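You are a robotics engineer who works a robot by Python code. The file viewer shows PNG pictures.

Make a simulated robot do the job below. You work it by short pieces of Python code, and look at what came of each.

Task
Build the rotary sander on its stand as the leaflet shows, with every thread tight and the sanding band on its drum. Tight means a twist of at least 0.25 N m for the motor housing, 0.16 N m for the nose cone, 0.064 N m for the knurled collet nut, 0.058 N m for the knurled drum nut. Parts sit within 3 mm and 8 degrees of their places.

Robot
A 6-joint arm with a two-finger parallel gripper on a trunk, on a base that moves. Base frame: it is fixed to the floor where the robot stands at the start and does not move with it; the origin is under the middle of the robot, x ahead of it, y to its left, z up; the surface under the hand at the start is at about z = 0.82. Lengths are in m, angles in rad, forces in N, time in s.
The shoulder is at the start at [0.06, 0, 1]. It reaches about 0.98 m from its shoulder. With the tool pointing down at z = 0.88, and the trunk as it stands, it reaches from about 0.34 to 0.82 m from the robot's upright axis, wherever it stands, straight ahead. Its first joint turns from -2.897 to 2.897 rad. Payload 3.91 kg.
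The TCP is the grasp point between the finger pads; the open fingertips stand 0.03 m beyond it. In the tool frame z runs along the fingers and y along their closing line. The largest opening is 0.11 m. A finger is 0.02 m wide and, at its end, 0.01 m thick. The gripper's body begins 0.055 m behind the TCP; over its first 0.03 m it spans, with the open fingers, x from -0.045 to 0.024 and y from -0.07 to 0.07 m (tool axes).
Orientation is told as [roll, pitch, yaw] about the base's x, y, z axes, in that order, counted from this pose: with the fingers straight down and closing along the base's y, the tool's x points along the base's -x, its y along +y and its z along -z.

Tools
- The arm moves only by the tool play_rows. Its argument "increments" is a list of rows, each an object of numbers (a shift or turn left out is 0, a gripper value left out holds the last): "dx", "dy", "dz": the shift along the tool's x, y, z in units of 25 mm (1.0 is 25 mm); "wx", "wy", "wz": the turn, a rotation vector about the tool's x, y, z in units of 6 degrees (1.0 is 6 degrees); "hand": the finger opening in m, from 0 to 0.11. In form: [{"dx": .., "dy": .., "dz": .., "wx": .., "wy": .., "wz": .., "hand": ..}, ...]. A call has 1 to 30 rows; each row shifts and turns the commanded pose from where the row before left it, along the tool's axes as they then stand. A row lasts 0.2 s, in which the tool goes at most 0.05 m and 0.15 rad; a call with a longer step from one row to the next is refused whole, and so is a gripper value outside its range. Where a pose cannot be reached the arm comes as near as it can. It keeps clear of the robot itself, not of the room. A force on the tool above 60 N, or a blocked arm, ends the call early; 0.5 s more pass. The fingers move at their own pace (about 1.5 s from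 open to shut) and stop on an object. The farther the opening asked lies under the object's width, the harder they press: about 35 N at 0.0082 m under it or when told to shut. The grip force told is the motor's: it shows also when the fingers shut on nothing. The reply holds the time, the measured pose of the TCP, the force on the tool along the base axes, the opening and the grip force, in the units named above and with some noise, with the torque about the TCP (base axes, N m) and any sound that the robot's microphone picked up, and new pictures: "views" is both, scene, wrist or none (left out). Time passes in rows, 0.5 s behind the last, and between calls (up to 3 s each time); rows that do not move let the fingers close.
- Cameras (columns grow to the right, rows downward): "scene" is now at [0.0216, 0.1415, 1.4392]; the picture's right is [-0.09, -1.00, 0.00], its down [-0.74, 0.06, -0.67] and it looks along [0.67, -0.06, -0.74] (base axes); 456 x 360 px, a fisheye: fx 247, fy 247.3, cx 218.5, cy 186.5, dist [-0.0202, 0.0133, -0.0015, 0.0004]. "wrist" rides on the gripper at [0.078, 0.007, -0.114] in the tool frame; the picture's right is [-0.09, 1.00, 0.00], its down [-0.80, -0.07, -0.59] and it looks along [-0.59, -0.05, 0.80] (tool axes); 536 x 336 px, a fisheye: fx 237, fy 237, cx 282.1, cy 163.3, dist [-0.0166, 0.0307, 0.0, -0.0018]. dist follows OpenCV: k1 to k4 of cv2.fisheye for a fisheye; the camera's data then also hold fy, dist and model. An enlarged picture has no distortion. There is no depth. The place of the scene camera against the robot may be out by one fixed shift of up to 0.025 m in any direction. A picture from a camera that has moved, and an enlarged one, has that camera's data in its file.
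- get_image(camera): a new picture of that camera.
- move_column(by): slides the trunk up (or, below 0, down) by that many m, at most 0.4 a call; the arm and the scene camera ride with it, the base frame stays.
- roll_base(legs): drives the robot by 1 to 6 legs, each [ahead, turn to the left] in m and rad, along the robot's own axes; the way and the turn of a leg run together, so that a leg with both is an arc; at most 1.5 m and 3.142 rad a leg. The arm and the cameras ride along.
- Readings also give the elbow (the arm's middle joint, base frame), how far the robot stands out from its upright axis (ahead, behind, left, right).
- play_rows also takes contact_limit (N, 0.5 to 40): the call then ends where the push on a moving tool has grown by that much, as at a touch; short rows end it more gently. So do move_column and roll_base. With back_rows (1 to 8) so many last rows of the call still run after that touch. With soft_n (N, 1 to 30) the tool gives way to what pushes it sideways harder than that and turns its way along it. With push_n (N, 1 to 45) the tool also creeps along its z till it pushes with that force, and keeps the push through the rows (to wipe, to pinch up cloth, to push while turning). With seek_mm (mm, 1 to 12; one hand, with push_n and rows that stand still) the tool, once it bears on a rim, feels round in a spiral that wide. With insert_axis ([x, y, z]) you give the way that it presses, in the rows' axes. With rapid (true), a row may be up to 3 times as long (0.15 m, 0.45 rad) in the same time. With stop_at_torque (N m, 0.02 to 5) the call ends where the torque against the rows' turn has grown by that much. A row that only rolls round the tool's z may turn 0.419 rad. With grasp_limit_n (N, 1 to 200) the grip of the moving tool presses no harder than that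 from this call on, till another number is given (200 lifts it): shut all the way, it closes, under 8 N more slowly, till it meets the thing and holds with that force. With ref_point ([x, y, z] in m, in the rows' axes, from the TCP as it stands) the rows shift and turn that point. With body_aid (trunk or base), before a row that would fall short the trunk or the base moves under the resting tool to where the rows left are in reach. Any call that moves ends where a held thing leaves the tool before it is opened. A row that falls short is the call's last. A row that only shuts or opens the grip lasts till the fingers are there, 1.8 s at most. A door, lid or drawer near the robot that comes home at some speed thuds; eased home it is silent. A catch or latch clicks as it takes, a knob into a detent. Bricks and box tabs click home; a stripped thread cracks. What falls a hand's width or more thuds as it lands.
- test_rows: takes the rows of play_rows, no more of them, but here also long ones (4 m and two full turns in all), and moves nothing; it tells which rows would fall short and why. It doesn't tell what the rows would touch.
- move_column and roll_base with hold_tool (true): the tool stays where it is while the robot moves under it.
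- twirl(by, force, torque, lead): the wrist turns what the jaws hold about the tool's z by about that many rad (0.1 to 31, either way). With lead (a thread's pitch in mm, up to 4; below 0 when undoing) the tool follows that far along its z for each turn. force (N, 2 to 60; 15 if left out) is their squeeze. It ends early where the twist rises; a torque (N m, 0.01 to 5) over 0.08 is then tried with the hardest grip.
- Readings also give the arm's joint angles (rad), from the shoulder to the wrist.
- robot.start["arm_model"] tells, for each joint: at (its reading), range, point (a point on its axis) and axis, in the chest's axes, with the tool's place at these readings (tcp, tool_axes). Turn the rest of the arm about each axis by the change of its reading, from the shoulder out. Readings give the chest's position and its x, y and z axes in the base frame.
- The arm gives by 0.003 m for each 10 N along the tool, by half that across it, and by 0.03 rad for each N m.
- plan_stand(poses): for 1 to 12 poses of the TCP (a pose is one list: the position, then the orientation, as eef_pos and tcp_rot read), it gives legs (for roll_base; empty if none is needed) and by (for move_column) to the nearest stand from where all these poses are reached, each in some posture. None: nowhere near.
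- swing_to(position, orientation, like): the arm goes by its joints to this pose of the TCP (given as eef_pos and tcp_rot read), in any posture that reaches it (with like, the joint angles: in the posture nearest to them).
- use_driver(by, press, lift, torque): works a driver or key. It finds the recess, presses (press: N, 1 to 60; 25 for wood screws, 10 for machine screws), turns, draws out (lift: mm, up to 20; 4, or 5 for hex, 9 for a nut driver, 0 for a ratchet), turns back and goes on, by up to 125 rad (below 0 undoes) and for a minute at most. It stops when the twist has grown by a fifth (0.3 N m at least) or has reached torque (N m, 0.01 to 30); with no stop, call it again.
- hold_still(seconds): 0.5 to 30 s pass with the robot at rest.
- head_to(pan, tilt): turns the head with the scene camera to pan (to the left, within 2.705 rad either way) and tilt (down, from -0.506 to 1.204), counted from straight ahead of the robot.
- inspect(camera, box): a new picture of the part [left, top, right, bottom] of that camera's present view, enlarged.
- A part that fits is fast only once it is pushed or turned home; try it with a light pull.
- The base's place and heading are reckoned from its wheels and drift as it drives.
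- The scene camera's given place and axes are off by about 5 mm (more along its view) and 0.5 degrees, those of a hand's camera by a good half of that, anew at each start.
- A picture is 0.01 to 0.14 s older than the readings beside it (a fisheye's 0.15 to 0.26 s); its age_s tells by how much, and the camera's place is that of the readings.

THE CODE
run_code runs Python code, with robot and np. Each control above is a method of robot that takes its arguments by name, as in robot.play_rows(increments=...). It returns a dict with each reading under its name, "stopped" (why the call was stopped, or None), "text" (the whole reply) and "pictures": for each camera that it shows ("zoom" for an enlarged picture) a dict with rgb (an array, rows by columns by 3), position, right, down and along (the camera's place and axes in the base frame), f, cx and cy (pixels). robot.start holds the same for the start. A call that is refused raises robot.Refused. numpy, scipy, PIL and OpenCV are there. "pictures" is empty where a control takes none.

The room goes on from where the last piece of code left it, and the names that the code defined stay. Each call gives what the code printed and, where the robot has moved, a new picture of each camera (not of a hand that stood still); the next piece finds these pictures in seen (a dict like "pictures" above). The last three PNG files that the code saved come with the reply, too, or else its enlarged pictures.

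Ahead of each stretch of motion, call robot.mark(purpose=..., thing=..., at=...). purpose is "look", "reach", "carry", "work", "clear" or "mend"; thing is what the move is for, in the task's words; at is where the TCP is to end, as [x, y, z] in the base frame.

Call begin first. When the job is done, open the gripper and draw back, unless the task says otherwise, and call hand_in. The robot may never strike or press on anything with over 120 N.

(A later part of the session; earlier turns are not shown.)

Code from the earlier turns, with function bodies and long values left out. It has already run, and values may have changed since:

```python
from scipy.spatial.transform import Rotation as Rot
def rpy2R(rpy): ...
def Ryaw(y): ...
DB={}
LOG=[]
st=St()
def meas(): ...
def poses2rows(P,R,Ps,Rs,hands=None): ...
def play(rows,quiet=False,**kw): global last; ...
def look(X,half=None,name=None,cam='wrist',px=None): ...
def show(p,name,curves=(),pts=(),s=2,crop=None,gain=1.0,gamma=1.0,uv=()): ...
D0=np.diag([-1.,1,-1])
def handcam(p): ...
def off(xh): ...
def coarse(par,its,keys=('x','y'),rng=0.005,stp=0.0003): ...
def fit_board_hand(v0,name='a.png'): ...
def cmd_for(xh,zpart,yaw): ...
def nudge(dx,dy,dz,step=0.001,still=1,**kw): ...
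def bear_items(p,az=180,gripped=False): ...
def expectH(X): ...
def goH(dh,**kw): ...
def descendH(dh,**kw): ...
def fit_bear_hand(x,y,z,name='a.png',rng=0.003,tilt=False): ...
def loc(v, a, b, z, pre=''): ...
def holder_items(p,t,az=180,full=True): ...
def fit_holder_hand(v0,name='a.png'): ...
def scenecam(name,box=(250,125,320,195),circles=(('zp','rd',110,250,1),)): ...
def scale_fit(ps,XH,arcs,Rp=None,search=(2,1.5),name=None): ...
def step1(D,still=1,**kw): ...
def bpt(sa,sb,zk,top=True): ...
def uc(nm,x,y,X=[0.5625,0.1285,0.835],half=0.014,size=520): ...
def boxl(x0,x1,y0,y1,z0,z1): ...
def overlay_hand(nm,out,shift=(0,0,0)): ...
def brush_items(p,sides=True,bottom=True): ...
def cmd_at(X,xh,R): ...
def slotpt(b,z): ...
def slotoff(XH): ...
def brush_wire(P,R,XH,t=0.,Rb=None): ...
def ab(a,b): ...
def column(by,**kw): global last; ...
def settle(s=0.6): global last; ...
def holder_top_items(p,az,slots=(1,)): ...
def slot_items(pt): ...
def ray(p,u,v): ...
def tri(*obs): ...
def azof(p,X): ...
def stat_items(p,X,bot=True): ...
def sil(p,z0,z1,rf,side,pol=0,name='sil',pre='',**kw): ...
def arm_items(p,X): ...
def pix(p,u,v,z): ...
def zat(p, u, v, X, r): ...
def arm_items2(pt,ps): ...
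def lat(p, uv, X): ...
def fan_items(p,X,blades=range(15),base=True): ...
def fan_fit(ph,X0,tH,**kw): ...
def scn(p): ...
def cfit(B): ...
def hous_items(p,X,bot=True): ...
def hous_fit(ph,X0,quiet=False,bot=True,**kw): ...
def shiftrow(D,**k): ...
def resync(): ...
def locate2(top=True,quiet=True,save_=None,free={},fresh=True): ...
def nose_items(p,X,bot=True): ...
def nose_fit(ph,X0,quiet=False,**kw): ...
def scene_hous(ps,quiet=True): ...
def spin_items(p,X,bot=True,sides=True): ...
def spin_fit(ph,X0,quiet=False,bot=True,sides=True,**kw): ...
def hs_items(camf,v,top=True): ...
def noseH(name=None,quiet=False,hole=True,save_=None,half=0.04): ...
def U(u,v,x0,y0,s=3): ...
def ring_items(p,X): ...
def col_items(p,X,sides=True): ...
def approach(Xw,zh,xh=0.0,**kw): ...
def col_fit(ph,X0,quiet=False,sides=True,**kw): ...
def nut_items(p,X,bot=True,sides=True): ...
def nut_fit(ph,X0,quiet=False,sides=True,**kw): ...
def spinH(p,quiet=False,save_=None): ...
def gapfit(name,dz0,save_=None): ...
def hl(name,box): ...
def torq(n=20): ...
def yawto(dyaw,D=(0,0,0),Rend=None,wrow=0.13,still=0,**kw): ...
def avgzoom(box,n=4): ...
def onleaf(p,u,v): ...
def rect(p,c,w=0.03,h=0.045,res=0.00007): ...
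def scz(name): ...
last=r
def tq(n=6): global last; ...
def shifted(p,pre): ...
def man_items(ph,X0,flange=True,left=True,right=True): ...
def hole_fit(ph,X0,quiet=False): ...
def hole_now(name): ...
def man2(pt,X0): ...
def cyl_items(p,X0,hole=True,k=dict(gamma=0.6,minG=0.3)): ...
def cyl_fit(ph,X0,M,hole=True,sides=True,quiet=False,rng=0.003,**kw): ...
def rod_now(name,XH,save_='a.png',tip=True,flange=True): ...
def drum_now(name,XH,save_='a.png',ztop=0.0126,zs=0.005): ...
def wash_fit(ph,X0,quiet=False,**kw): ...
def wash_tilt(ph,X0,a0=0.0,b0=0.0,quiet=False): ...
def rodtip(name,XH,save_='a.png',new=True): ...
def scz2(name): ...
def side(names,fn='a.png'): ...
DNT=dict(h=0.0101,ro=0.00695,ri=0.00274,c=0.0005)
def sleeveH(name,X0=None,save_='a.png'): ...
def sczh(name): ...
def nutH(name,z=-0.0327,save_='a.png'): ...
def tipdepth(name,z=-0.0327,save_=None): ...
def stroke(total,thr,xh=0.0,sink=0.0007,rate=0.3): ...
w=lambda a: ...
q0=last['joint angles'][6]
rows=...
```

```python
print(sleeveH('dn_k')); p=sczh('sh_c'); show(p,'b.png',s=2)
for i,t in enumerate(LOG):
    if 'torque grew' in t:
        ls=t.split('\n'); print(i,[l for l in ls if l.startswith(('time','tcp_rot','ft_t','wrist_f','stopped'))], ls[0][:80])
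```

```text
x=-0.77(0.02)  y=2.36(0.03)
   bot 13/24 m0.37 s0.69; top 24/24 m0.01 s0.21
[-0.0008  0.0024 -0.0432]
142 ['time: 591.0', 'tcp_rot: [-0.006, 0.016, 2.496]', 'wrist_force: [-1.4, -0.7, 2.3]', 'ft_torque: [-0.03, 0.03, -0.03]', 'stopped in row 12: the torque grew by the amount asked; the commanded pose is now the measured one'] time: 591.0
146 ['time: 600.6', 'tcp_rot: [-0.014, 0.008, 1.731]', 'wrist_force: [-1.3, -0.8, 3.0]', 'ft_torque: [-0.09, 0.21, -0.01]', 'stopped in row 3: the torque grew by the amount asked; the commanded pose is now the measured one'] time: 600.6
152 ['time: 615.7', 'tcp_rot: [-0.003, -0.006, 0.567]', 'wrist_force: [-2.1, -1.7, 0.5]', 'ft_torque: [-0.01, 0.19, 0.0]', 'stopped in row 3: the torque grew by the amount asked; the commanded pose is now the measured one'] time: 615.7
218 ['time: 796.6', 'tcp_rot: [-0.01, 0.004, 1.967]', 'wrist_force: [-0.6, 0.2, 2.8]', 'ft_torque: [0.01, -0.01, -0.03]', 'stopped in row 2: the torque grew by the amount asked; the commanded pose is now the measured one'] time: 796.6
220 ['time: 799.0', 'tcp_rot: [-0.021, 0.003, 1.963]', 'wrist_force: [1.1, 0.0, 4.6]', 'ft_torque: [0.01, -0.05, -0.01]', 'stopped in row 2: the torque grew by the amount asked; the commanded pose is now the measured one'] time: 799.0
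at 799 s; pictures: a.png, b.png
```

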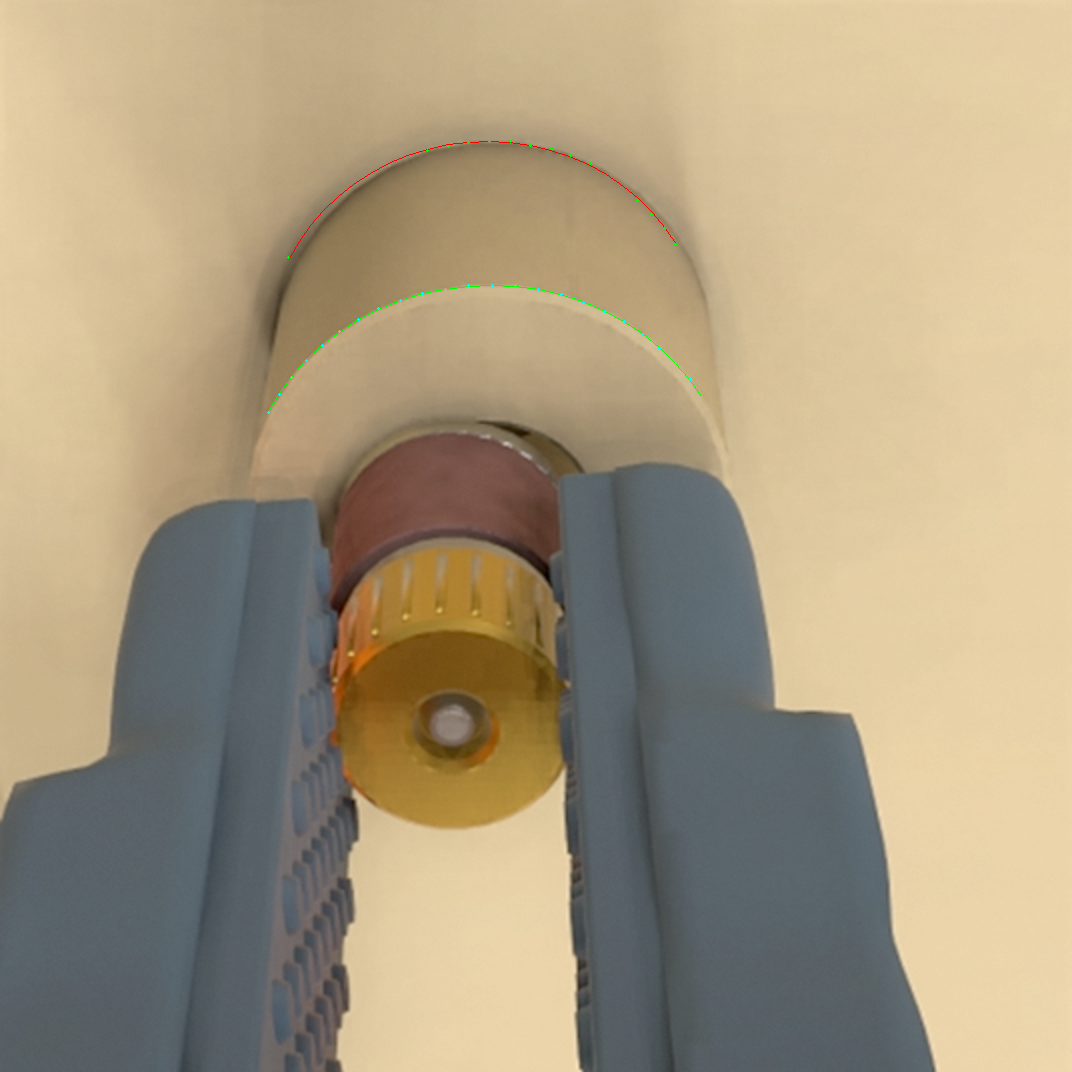

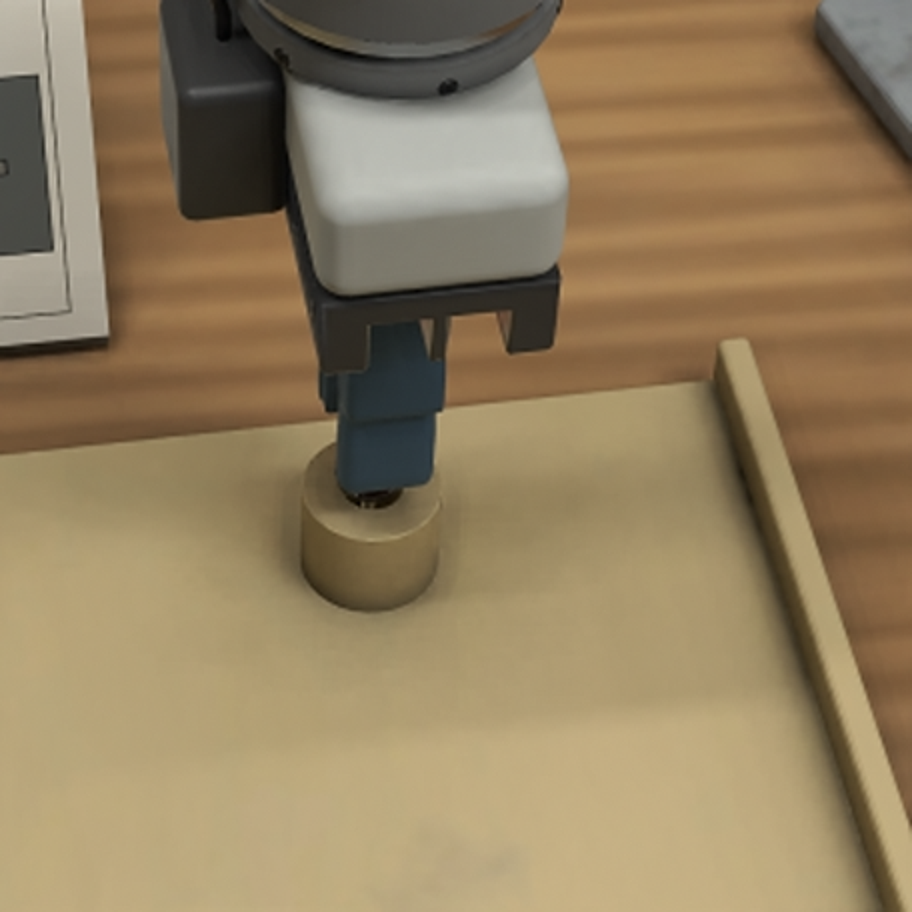

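```python
Pm,Rm=meas(); st.P=Pm.copy(); st.R=Rm.copy()
y0=last['tcp_rot'][2]; R1=Ryaw(y0)
fl=np.array([0.0008,0,-0.043]); Xf=Pm+(Rm@D0)@fl
P1=Xf+[-0.0017,-0.0015,0.0012]-(R1@D0)@fl
print(np.round((P1-Pm)*1000,2))
Rh=(Rot.from_matrix(Rm)*Rot.from_rotvec(0.5*Rot.from_matrix(Rm.T@R1).as_rotvec())).as_matrix()
Ps=[Pm+(P1-Pm)*0.5,P1,P1+[-0.0003,-0.0002,-0.004],P1+[-0.0006,-0.0004,-0.008],P1+[-0.0008,-0.0006,-0.0108],P1+[-0.0008,-0.0006,-0.0118]]
rows=poses2rows(Pm,Rm,np.array(Ps),[Rh]+[R1]*5,[None]*6)+[{'dx':0.0}]*2
r=play(rows); st.P=Ps[-1]; st.R=R1
if 19<last['wrist_force'][2]<30:
    rows=[{'wz':w(a)} for a in [0.03,0.06]+[0.08]*6]+[{'wz':w(0.1),'dz':-d/0.025} for d in (0.003,0.004,0.004)]+[{'wz':w(0.05),'dz':-0.0025/0.025}]+[{'dx':0.0}]*2
    r=play(rows,stop_at_torque=0.17,ref_point=[-0.0008,0,0.028]); print(r['stopped'],last['joint angles'][6])
look(meas()[0]+[0,0,-0.036],0.02,'dn_l'); tipdepth('dn_l',z=-0.0302,save_='c.png'); print(sleeveH('dn_m'))
```

```text
[-0.82 -1.27  1.21]
t=800.6 P=[0.6503, 0.1289, 0.8978] rot=[-0.005, 0.0, 1.964] F=[-0.4, -0.6, 27.3] T=[-0.11, -0.02, 0.04] gap=0.0128 grip=35.6 meanF=[-0.06, -0.08, 27.32]
t=804.3 P=[0.6489, 0.1284, 0.9012] rot=[0.003, 0.003, 1.04] F=[0.7, -0.1, -0.9] T=[-0.03, 0.02, 0.02] gap=0.0128 grip=35.2 meanF=[0.26, -0.24, -0.24]
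None -0.578
dn_l nut in hand 1.11 -0.08 tip below nut top 0.50
x=0.59(0.02)  y=0.35(0.03)
   bot 24/24 m0.24 s0.30; top 24/24 m-0.25 s0.26
[ 0.0006  0.0004 -0.0467]
at 804 s; pictures: scene, wrist, c.png, a.png
```

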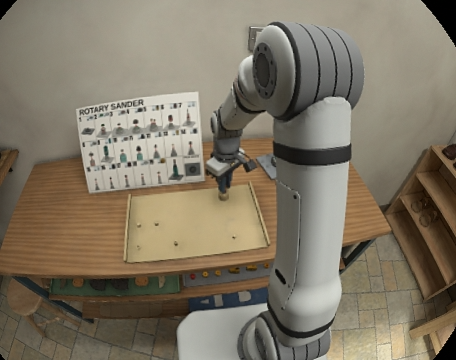

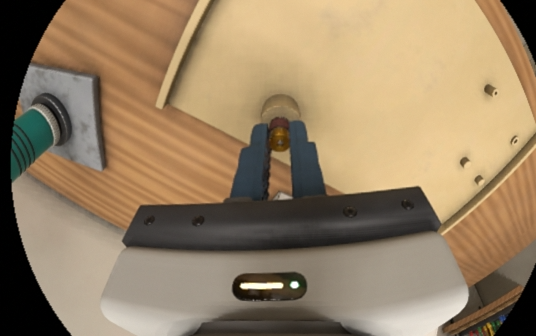

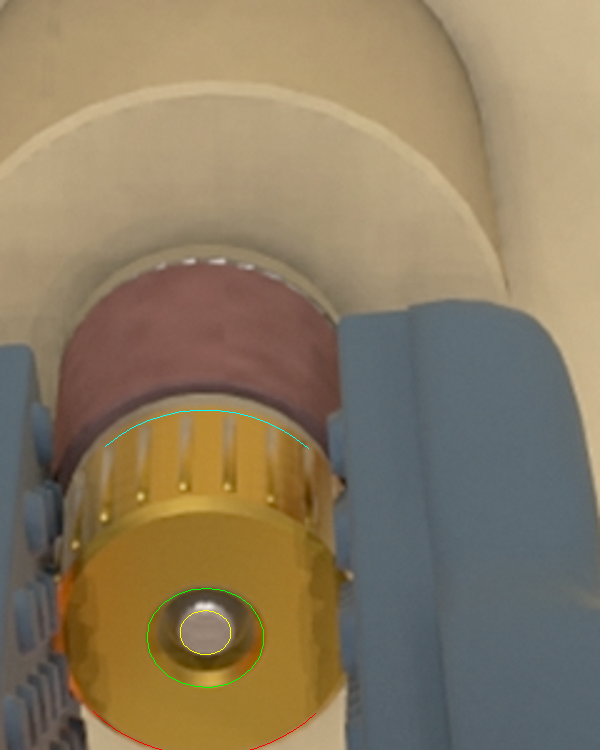

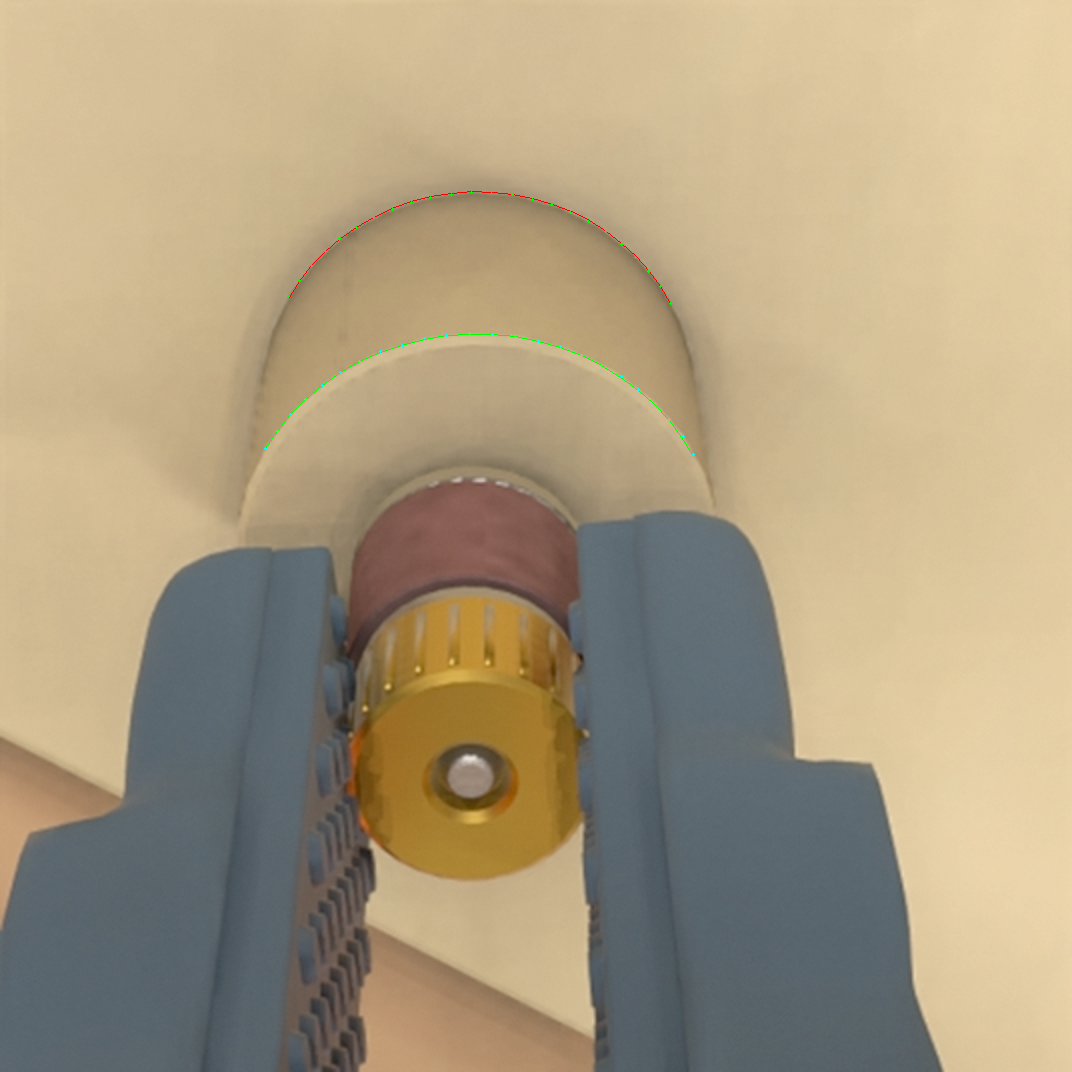

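```python
print(DNT)
ph=handcam(DB['dn_l']); print(ph['rgb'].shape)
cur=[]
for z in (-0.028,-0.029,-0.030):
    for sy in (1,-1):
        cur.append(np.array([[-0.010,sy*y,z] for y in np.linspace(0.0064,0.012,8)]))
show(ph,'a.png',cur,s=2,gamma=0.8)
p=sczh('sh_d'); show(p,'b.png',crop=(120,150,260,320),s=6,gamma=0.7)
```

```text
{'h': 0.0101, 'ro': 0.00695, 'ri': 0.00274, 'c': 0.0005}
(536, 536, 3)
at 804 s; pictures: a.png, b.png
```

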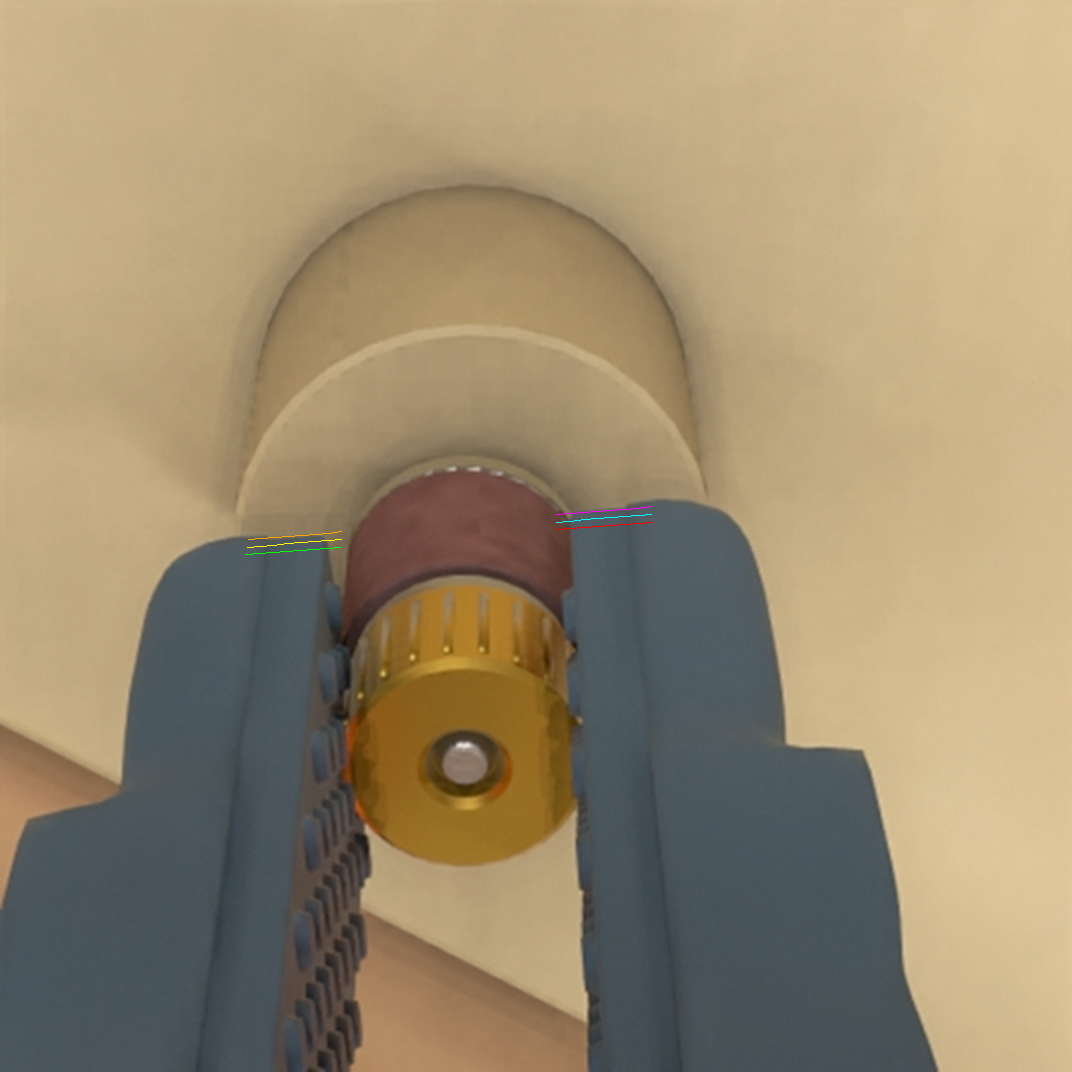

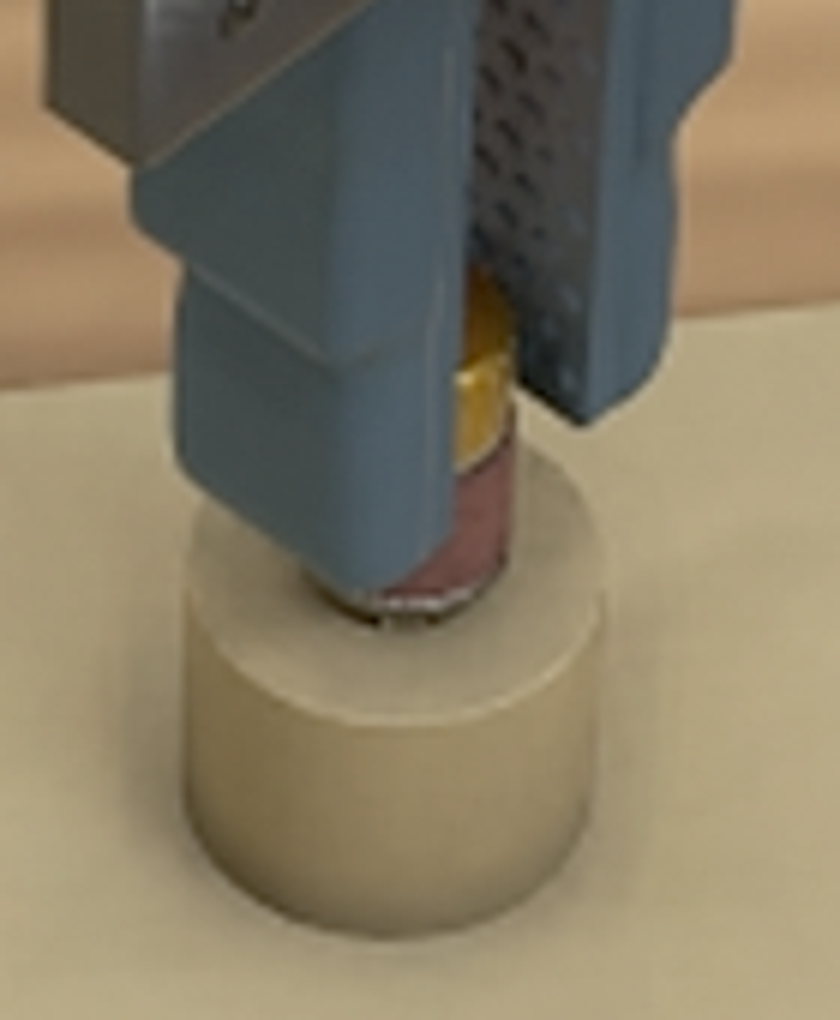

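```python
robot.mark(purpose='mend',thing='knurled drum nut',at=[0.649,0.1285,0.901])
st.R=rpy2R(last['tcp_rot'])
rows=[shiftrow([0,0,-0.002]),shiftrow([0,0,-0.0015]),{'hand':0.018},shiftrow([0,0,0.002]),shiftrow([0,0,0.0013]),{'hand':0.0}]+[{'dx':0.0}]*2
r=play(rows)
look(meas()[0]+[0,0,-0.036],0.02,'dn_n'); tipdepth('dn_n',z=-0.0297-(last['eef_pos'][2]-0.8978),save_='c.png'); print(sleeveH('dn_o'))
```

```text
t=806.8 P=[0.6516, 0.1271, 0.9002] rot=[0.005, 0.003, 1.04] F=[0.3, -0.1, 0.2] T=[0.01, -0.03, 0.0] gap=0.0127 grip=35.8 meanF=[0.1, 0.38, 0.2]
dn_n nut in hand 1.38 -0.09 tip below nut top 0.25
x=0.84(0.02)  y=1.38(0.03)
   bot 24/24 m0.22 s0.35; top 24/24 m-0.26 s0.35
[ 0.0008  0.0014 -0.0457]
at 807 s; pictures: scene, wrist, c.png, a.png
```

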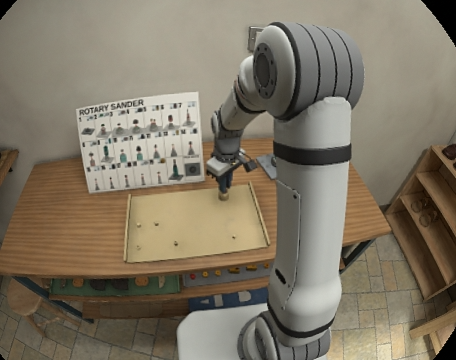

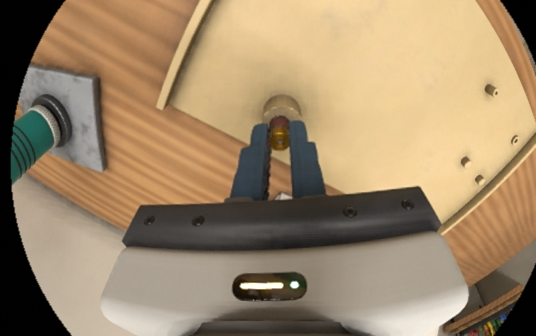

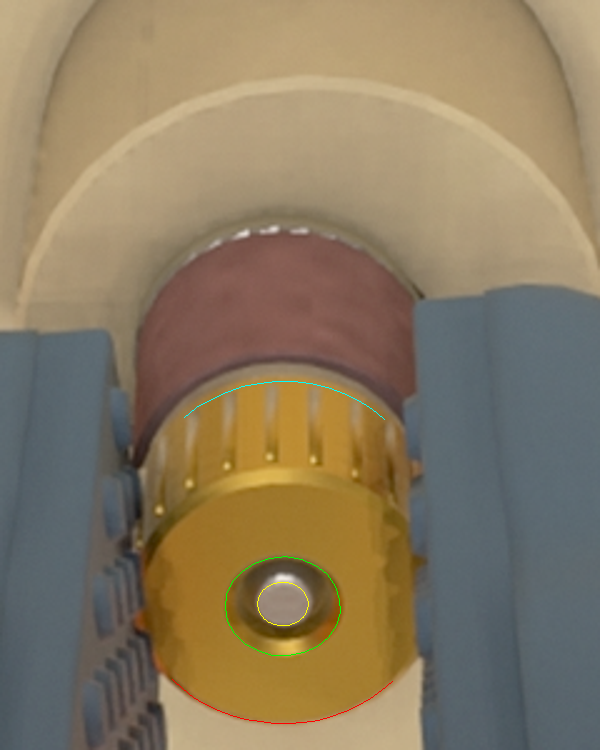

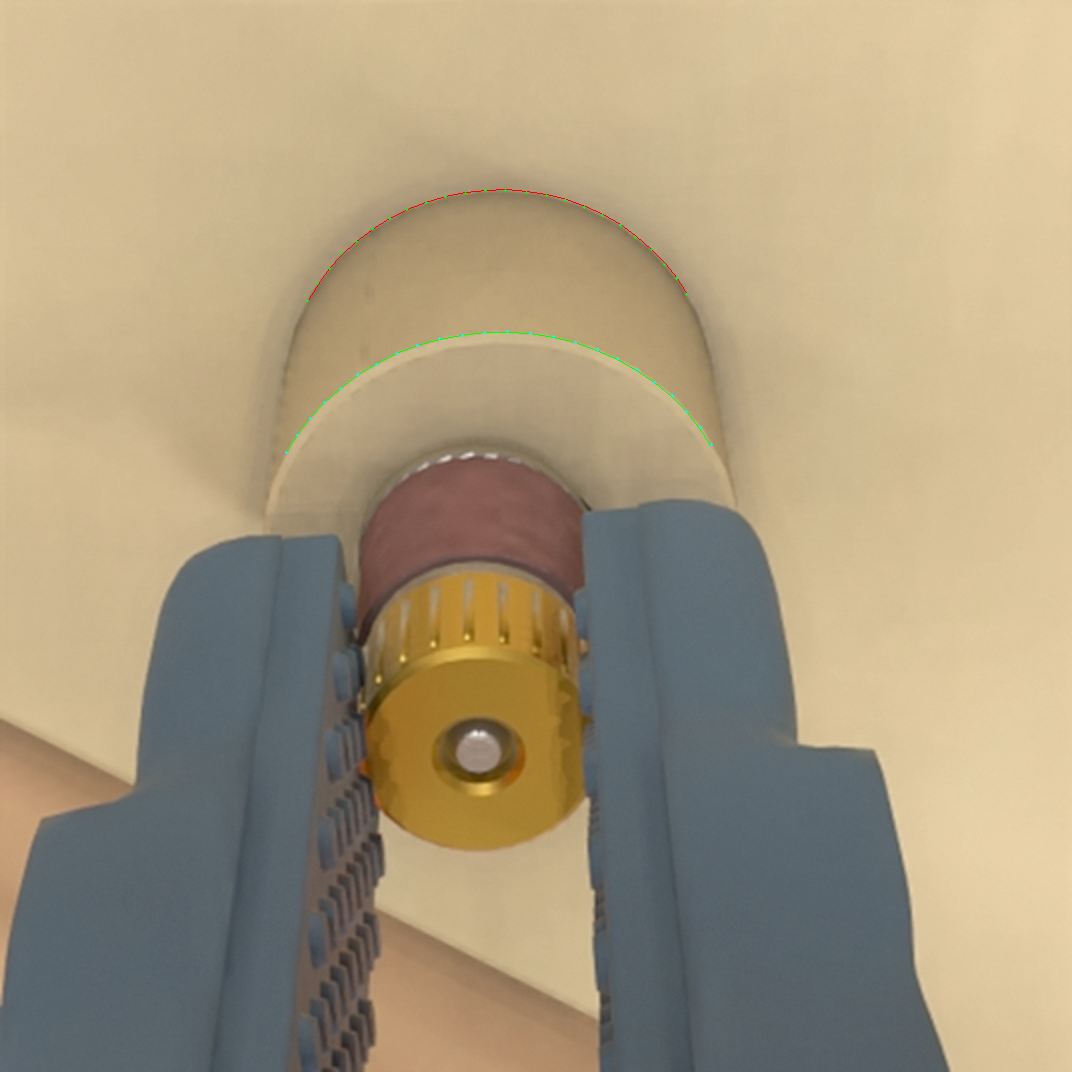

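```python
robot.mark(purpose='work',thing='knurled drum nut',at=[0.650,0.128,0.900])
st.R=rpy2R(last['tcp_rot'])
rows=[shiftrow([-0.0012,0.0002,-0.001]),shiftrow([-0.0005,0,-0.004]),shiftrow([-0.0003,0,-0.003]),shiftrow([0,0,-0.0013])]+[{'dx':0.0}]*2
r=play(rows); q0=last['joint angles'][6]
look(meas()[0]+[0,0,-0.036],0.02,'dn_p'); tipdepth('dn_p',z=-0.0321,save_='b.png')
if 19<last['wrist_force'][2]<27:
    rows=[{'wz':w(a)} for a in [0.02,0.04]+[0.06]*12+[0.03]]+[{'dx':0.0}]*2
    r=play(rows,stop_at_torque=0.075,ref_point=[-0.0012,0,0.028]); print(r['stopped'],last['joint angles'][6]-q0)
    look(meas()[0]+[0,0,-0.036],0.02,'dn_q'); tipdepth('dn_q',z=-0.0321,save_='c.png')
```

```text
t=808.1 P=[0.6507, 0.1279, 0.8995] rot=[-0.001, -0.004, 1.04] F=[2.6, -1.0, 18.4] T=[-0.03, -0.12, -0.01] gap=0.0127 grip=34.8 meanF=[2.65, -0.51, 19.08]
dn_p nut in hand 1.39 -0.14 tip below nut top 0.20
at 808 s; pictures: scene, wrist, b.png
```

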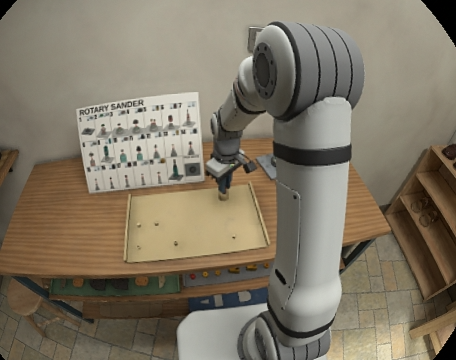

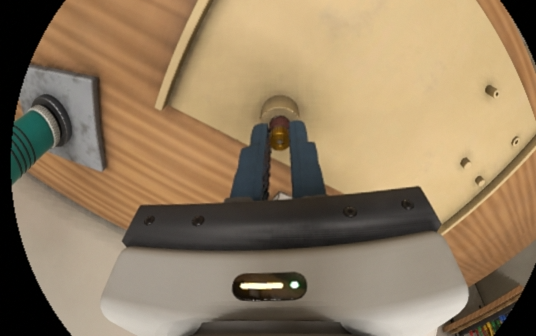

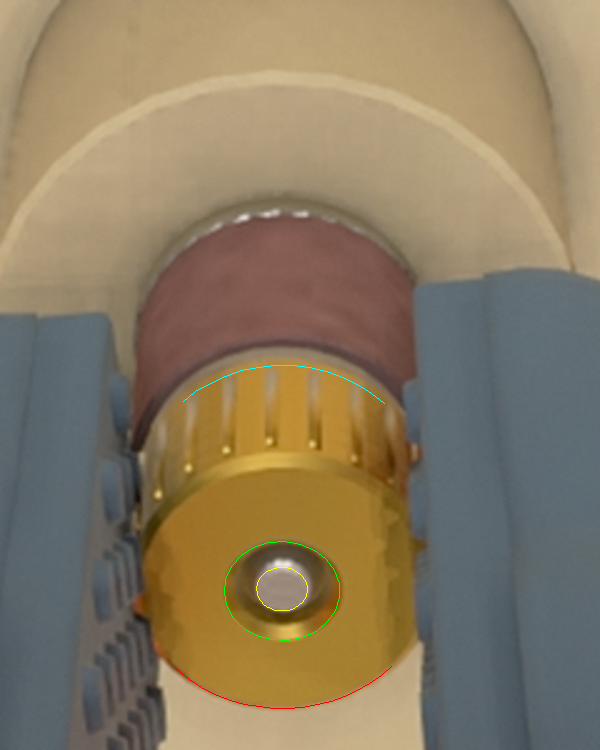

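```python
r=play([shiftrow([0.0004,0,-0.001]),shiftrow([0.0003,0,-0.0008])]+[{'dx':0.0}]*2); q0=last['joint angles'][6]
look(meas()[0]+[0,0,-0.036],0.02,'dn_p2'); tipdepth('dn_p2',z=-0.0321)
rows=[{'wz':w(a)} for a in [0.02,0.04]+[0.06]*12+[0.03]]+[{'dx':0.0}]*2
r=play(rows,stop_at_torque=0.075,ref_point=[-0.0012,0,0.028]); print(r['stopped'],last['joint angles'][6]-q0)
look(meas()[0]+[0,0,-0.036],0.02,'dn_q'); tipdepth('dn_q',z=-0.0321,save_='c.png')
```

```text
t=809.0 P=[0.6497, 0.128, 0.8982] rot=[-0.001, 0.0, 1.042] F=[1.8, -3.8, 23.6] T=[-0.02, -0.04, -0.01] gap=0.0133 grip=35.1 meanF=[2.15, -2.98, 20.45]
dn_p2 nut in hand 2.15 -0.22 tip below nut top 0.40
t=813.6 P=[0.6499, 0.1292, 0.898] rot=[-0.002, 0.002, 0.821] F=[-0.9, -0.3, 0.9] T=[0.01, 0.04, -0.01] gap=0.0129 grip=35.2 STOP:stopped in row 6: the torque grew by the amount asked; the commanded pose is now the measured one
stopped in row 6: the torque grew by the amount asked; the commanded pose is now the measured one 0.22299999999999998
dn_q nut in hand 1.43 -0.24 tip below nut top 0.60
at 814 s; pictures: scene, wrist, c.png
```

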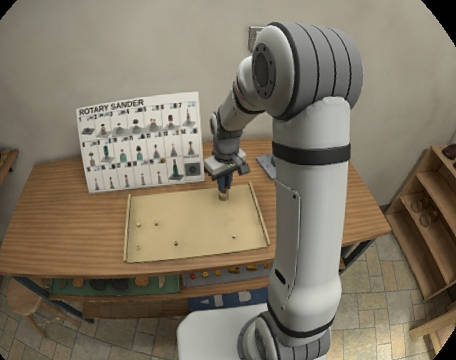

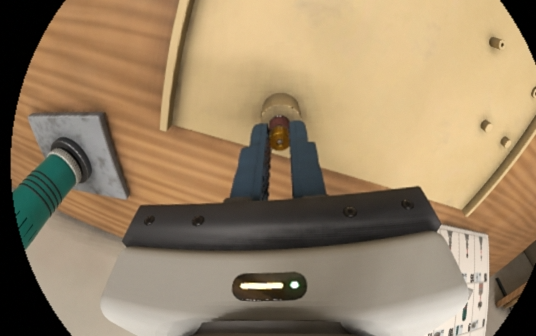

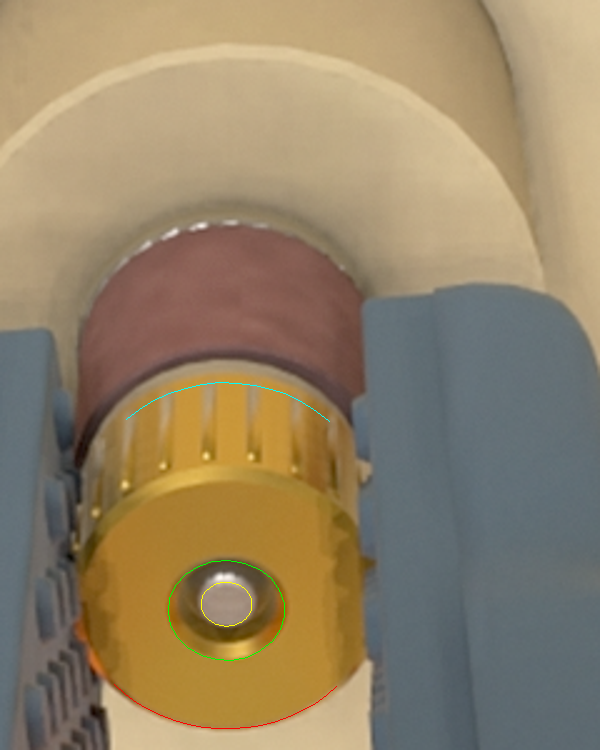

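```python
import re
def lg(i):
    t=LOG[i]; g=lambda k:(re.search(k+r': (.*)',t) or [None,None])[1]
    print(i,g('time'),g('eef_pos'),g('tcp_rot'),'F',g('wrist_force'),'T',g('ft_torque'),g('finger_gap'),g('grip_force'),[l[:60] for l in t.split('\n') if 'stopped' in l or 'heard' in l])
for i in list(range(138,160)): lg(i)
print([k for k in DB.keys()][-150:])
```

```text
138 546.5 [0.8574, -0.0362, 1.0442] [-0.006, 0.002, -0.074] F [-0.3, -0.7, 0.2] T [0.02, 0.0, 0.0] 0.025 0.0 []
139 583.7 [0.8565, -0.0376, 1.0455] [-0.011, 0.003, -1.646] F [0.0, 0.2, 0.3] T [-0.01, 0.01, 0.02] 0.026 0.0 []
140 587.2 [0.8566, -0.0358, 1.0509] [-0.003, -0.001, 2.552] F [1.1, 0.4, -0.1] T [0.0, -0.01, 0.0] 0.026 0.1 []
141 588.3 [0.8576, -0.0361, 1.05] [-0.003, -0.001, 2.552] F [-0.1, -0.3, 0.1] T [0.0, 0.02, 0.05] 0.016 34.7 []
142 591.0 [0.8575, -0.0366, 1.0374] [-0.006, 0.016, 2.496] F [-1.4, -0.7, 2.3] T [-0.03, 0.03, -0.03] 0.0154 35.2 ['stopped in row 12: the torque grew by the amount asked; the ']
143 593.7 [0.8574, -0.0365, 1.0374] [-0.009, 0.012, 1.957] F [-0.5, 0.5, 3.2] T [-0.01, 0.04, 0.03] 0.0154 34.9 []
144 595.5 [0.8578, -0.0365, 1.0373] [-0.011, 0.014, 1.958] F [-1.5, -0.7, 26.1] T [0.01, 0.23, -0.01] 0.0154 34.9 []
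145 597.7 [0.855, -0.0366, 1.0365] [-0.017, 0.011, 1.779] F [-1.3, 0.2, 25.2] T [-0.01, 0.16, 0.04] 0.0154 35.4 []
146 600.6 [0.8574, -0.0364, 1.0376] [-0.014, 0.008, 1.731] F [-1.3, -0.8, 3.0] T [-0.09, 0.21, -0.01] 0.0154 34.7 ['stopped in row 3: the torque grew by the amount asked; the c']
147 603.1 [0.8575, -0.0364, 1.0357] [-0.017, 0.008, 1.731] F [-0.1, -0.3, 0.0] T [-0.01, -0.03, 0.03] 0.0195 0.1 []
148 605.2 [0.8583, -0.0362, 1.0431] [-0.003, -0.003, 1.732] F [0.0, -0.2, -0.6] T [0.05, 0.02, 0.01] 0.0195 0.1 []
149 608.4 [0.8576, -0.0373, 1.0426] [-0.005, -0.001, 1.732] F [-0.2, -0.5, 24.1] T [-0.04, 0.17, -0.02] 0.0154 34.8 []
150 613.0 [0.8577, -0.0377, 1.0422] [-0.003, -0.005, 0.652] F [-1.9, 0.4, 22.3] T [0.02, 0.07, 0.03] 0.0155 34.4 []
151 614.6 [0.8577, -0.0381, 1.0422] [-0.002, -0.008, 0.652] F [-0.8, -0.8, 25.9] T [0.06, 0.09, 0.03] 0.0155 35.1 []
152 615.7 [0.8582, -0.0363, 1.0424] [-0.003, -0.006, 0.567] F [-2.1, -1.7, 0.5] T [-0.01, 0.19, 0.0] 0.0155 35.2 ['stopped in row 3: the torque grew by the amount asked; the c']
153 619.1 [0.8577, -0.0367, 1.0367] [-0.002, -0.017, 0.034] F [-1.5, 0.8, 20.8] T [0.0, 0.02, 0.01] 0.0155 34.9 []
154 620.7 [0.8595, -0.0361, 1.0417] [0.006, -0.005, -0.095] F [0.4, 0.1, 0.8] T [0.0, 0.0, -0.01] 0.0267 0.0 []
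155 625.0 [0.4499, 0.2175, 0.8861] [0.0, -0.003, 0.0] F [-1.0, -0.1, 0.9] T [-0.03, 0.0, 0.0] 0.0186 0.0 []
156 626.1 [0.4503, 0.2218, 0.8821] [-0.002, -0.003, 0.0] F [-0.5, 1.2, 0.0] T [0.06, 0.0, 0.02] 0.0125 0.3 []
157 628.2 [0.45, 0.2228, 0.8824] [-0.002, -0.001, 0.0] F [-0.1, -0.5, 0.5] T [-0.01, 0.02, 0.02] 0.0029 21.3 []
158 633.1 [0.8539, -0.0352, 1.105] [-0.006, -0.001, -0.001] F [-0.2, 0.3, -0.2] T [0.02, -0.02, 0.0] 0.0029 21.5 []
159 635.0 [0.8564, -0.0374, 1.0945] [-0.006, -0.001, -0.001] F [-0.7, -0.6, 0.0] T [0.01, -0.02, -0.02] 0.0029 21.9 []
['nutt1', 's_k4', 's_k5', 'nutt2', 'w88pl', 'spz', 'nutt3', 'nutt4', 'nutt5', 'nutt6', 'nutt6z', 's_k6', 'w89pl', 'nutt7', 's_k7', 'nutt8', 's_k8', 'nutt9', 's_k9', 'nutt10', 's_k10', 'w90pl', 'nutt11', 's_k11', 's_k12', 'nutt13', 'nutt14', 's_mand', 'manhov', 'manlow', 'manlow2', 'manhold', 'w91pl', 'manhov2', 's_m1', 'w92pl', 'manhov3', 's_m2', 's_m3', 'w93pl', 'manrel', 's_m4', 'drumhov', 'drumlow', 'drumhold', 'w94pl', 'drumhov2', 's_d1', 'w95pl', 'drumhov3', 's_d2', 's_d3', 'drumin', 'bandhov', 's_d4', 'bandlow', 'bandhold', 'w96pl', 'bandhov2', 's_d5', 'w97pl', 'bandhov3', 's_d6', 's_d7', 'bandin', 'washhov', 'washlow', 'washhold', 'washhold2', 'washlow2', 'washhold3', 'washup', 'w98pl', 'washhov2', 's_w1', 'w99pl', 'washhov3', 's_w2', 's_w3', 'washin', 'washrel', 's_w4', 'dnuthov', 'dnutlow', 'dnuthold', 'w100pl', 'dnuthov2', 's_n11', 'w101pl', 'dnutin', 's_n12', 'w102pl', 'dnutin2', 's_n13', 'dn1', 's_n14', 's_n15', 's_n16', 'dn2', 'w103pl', 'w104pl', 's_n17', 's_n18', 's_ah', 'w_ah', 'ahhov', 's_ah2', 'ahlow', 's_ah3', 'ahlow2', 's_ah4', 'dn3', 'ahlow3', 's_ah5', 'dn4', 's_ah6', 'dn5', 's_ah7', 'dn6', 'ahlow4', 's_ah8', 'dn7', 's_ah9', 'dn8', 'ahlow5', 's_ah10', 'dn9', 's_ah11', 'dn_a', 'sh_a', 'dn_b', 'sh_b',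 'dn_c', 'dn_d', 'dn_e', 'dn_f', 'dn_g', 'dn_h', 'dn_i', 'dn_j', 'dn_k', 'sh_c', 'dn_l', 'dn_m', 'sh_d', 'dn_n', 'dn_o', 'dn_p', 'dn_p2', 'dn_q']
at 814 s; pictures: none, as the robot has not moved
```

```python
robot.mark(purpose='mend',thing='knurled drum nut',at=[0.650,0.129,0.911])
st.R=rpy2R(last['tcp_rot'])
rows=[{'hand':0.019},shiftrow([0,0,0.004]),shiftrow([0,0,0.006]),shiftrow([0,0,0.0035]),{'hand':0.007}]+[{'dx':0.0}]*2
r=play(rows)
look(meas()[0]+[0,0,-0.045],0.02,'dn_r'); zz=-0.0297-(last['eef_pos'][2]-0.8978); print(zz); print(sleeveH('dn_s'))
try: tipdepth('dn_r',z=zz,save_='c.png')
except Exception as e: print(e)
p=sczh('sh_e'); show(p,'b.png',crop=(120,130,260,320),s=5,gamma=0.7)
```

```text
t=816.0 P=[0.6501, 0.1289, 0.912] rot=[0.0, 0.003, 0.821] F=[0.6, 0.7, 0.8] T=[0.01, -0.01, 0.02] gap=0.0079 grip=0.1 meanF=[-0.53, -0.03, -0.21]
-0.043899999999999995
x=-0.84(0.02)  y=0.57(0.02)
   bot 24/24 m0.08 s0.19; top 24/24 m-0.11 s0.18
[-0.0008  0.0006 -0.0575]
dn_r nut in hand -0.77 -0.08 tip below nut top 0.20
at 816 s; pictures: scene, wrist, a.png, c.png, b.png
```

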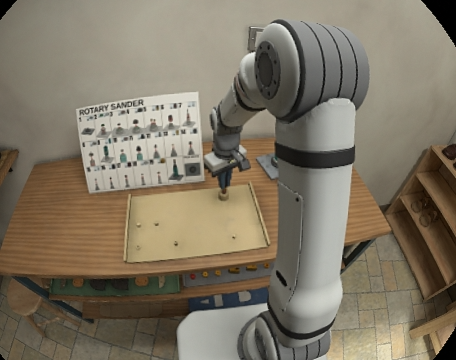

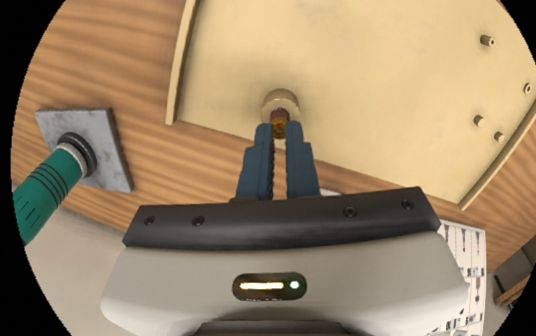

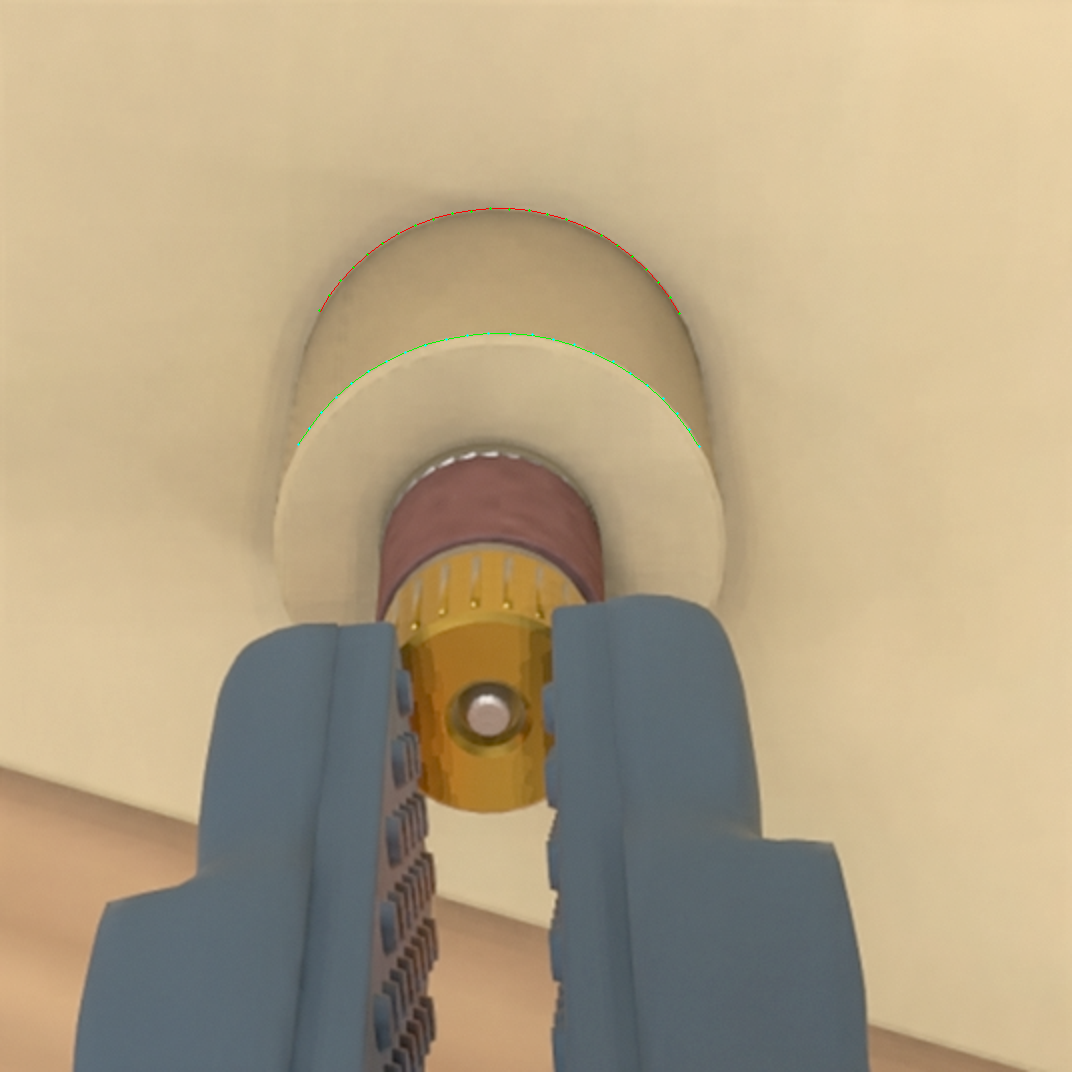

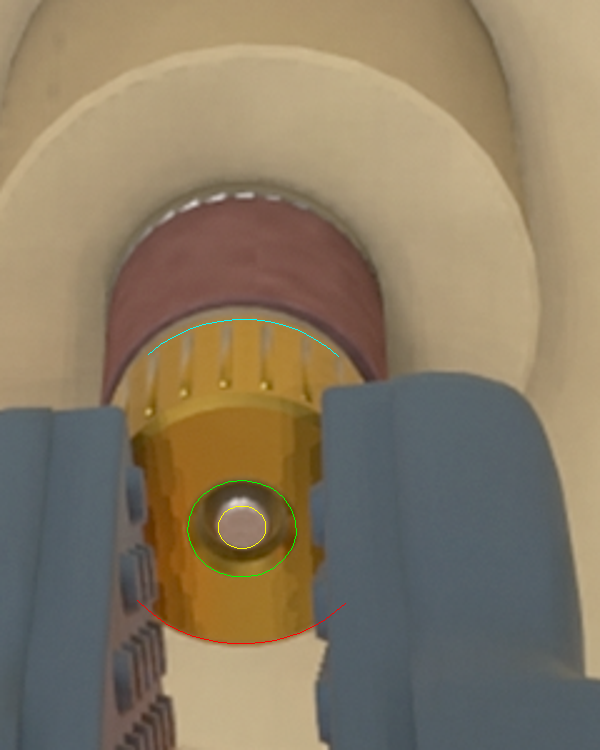

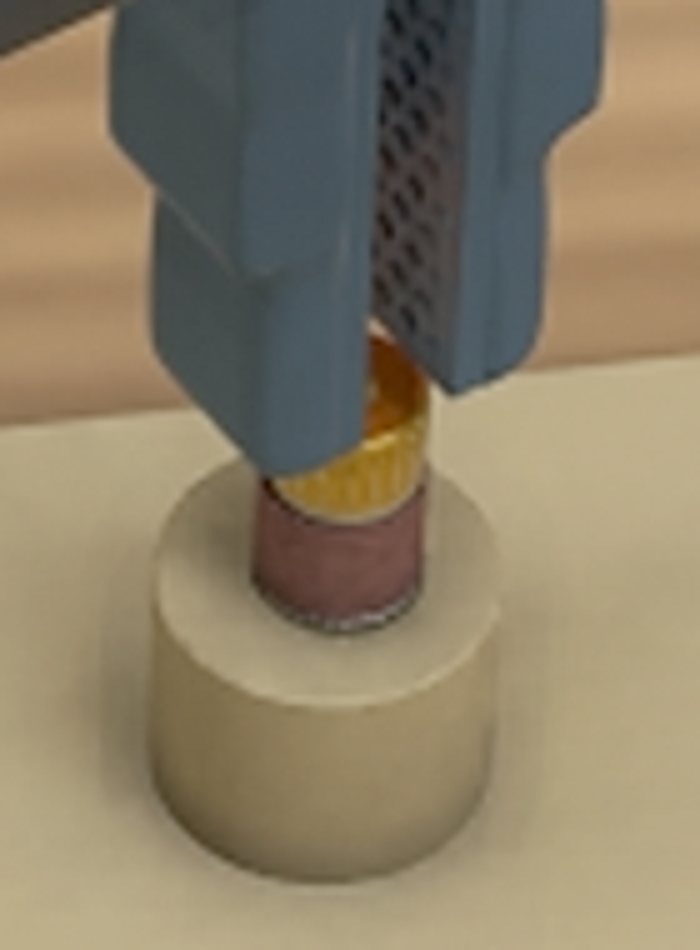

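```python
robot.mark(purpose='work',thing='knurled drum nut',at=[0.650,0.129,0.908])
st.R=rpy2R(last['tcp_rot'])
ds=[0.002,0.0015,0.001,0.0015,0.003,0.0035,0.003,0.0015]
rows=[shiftrow([-0.0008*d/0.0125*(i>2),-0.0004*d/0.0125*(i>2),-d]) for i,d in enumerate(ds)]+[{'dx':0.0}]*2
r=play(rows); q0=last['joint angles'][6]
look(meas()[0]+[0,0,-0.045],0.02,'dn_t'); zz=-0.0297-(last['eef_pos'][2]-0.8978); print(zz)
tipdepth('dn_t',z=zz,save_='c.png')
p=sczh('sh_f'); show(p,'b.png',crop=(120,130,260,320),s=5,gamma=0.7)
```

```text
t=818.0 P=[0.6502, 0.1291, 0.91] rot=[-0.007, -0.009, 0.819] F=[0.8, -1.3, 32.9] T=[-0.1, -0.02, 0.02] gap=0.0079 grip=0.0 meanF=[1.13, -1.44, 33.46]
-0.04189999999999999
dn_t nut in hand -0.28 -0.03 tip below nut top 0.30
at 818 s; pictures: scene, wrist, c.png, b.png
```

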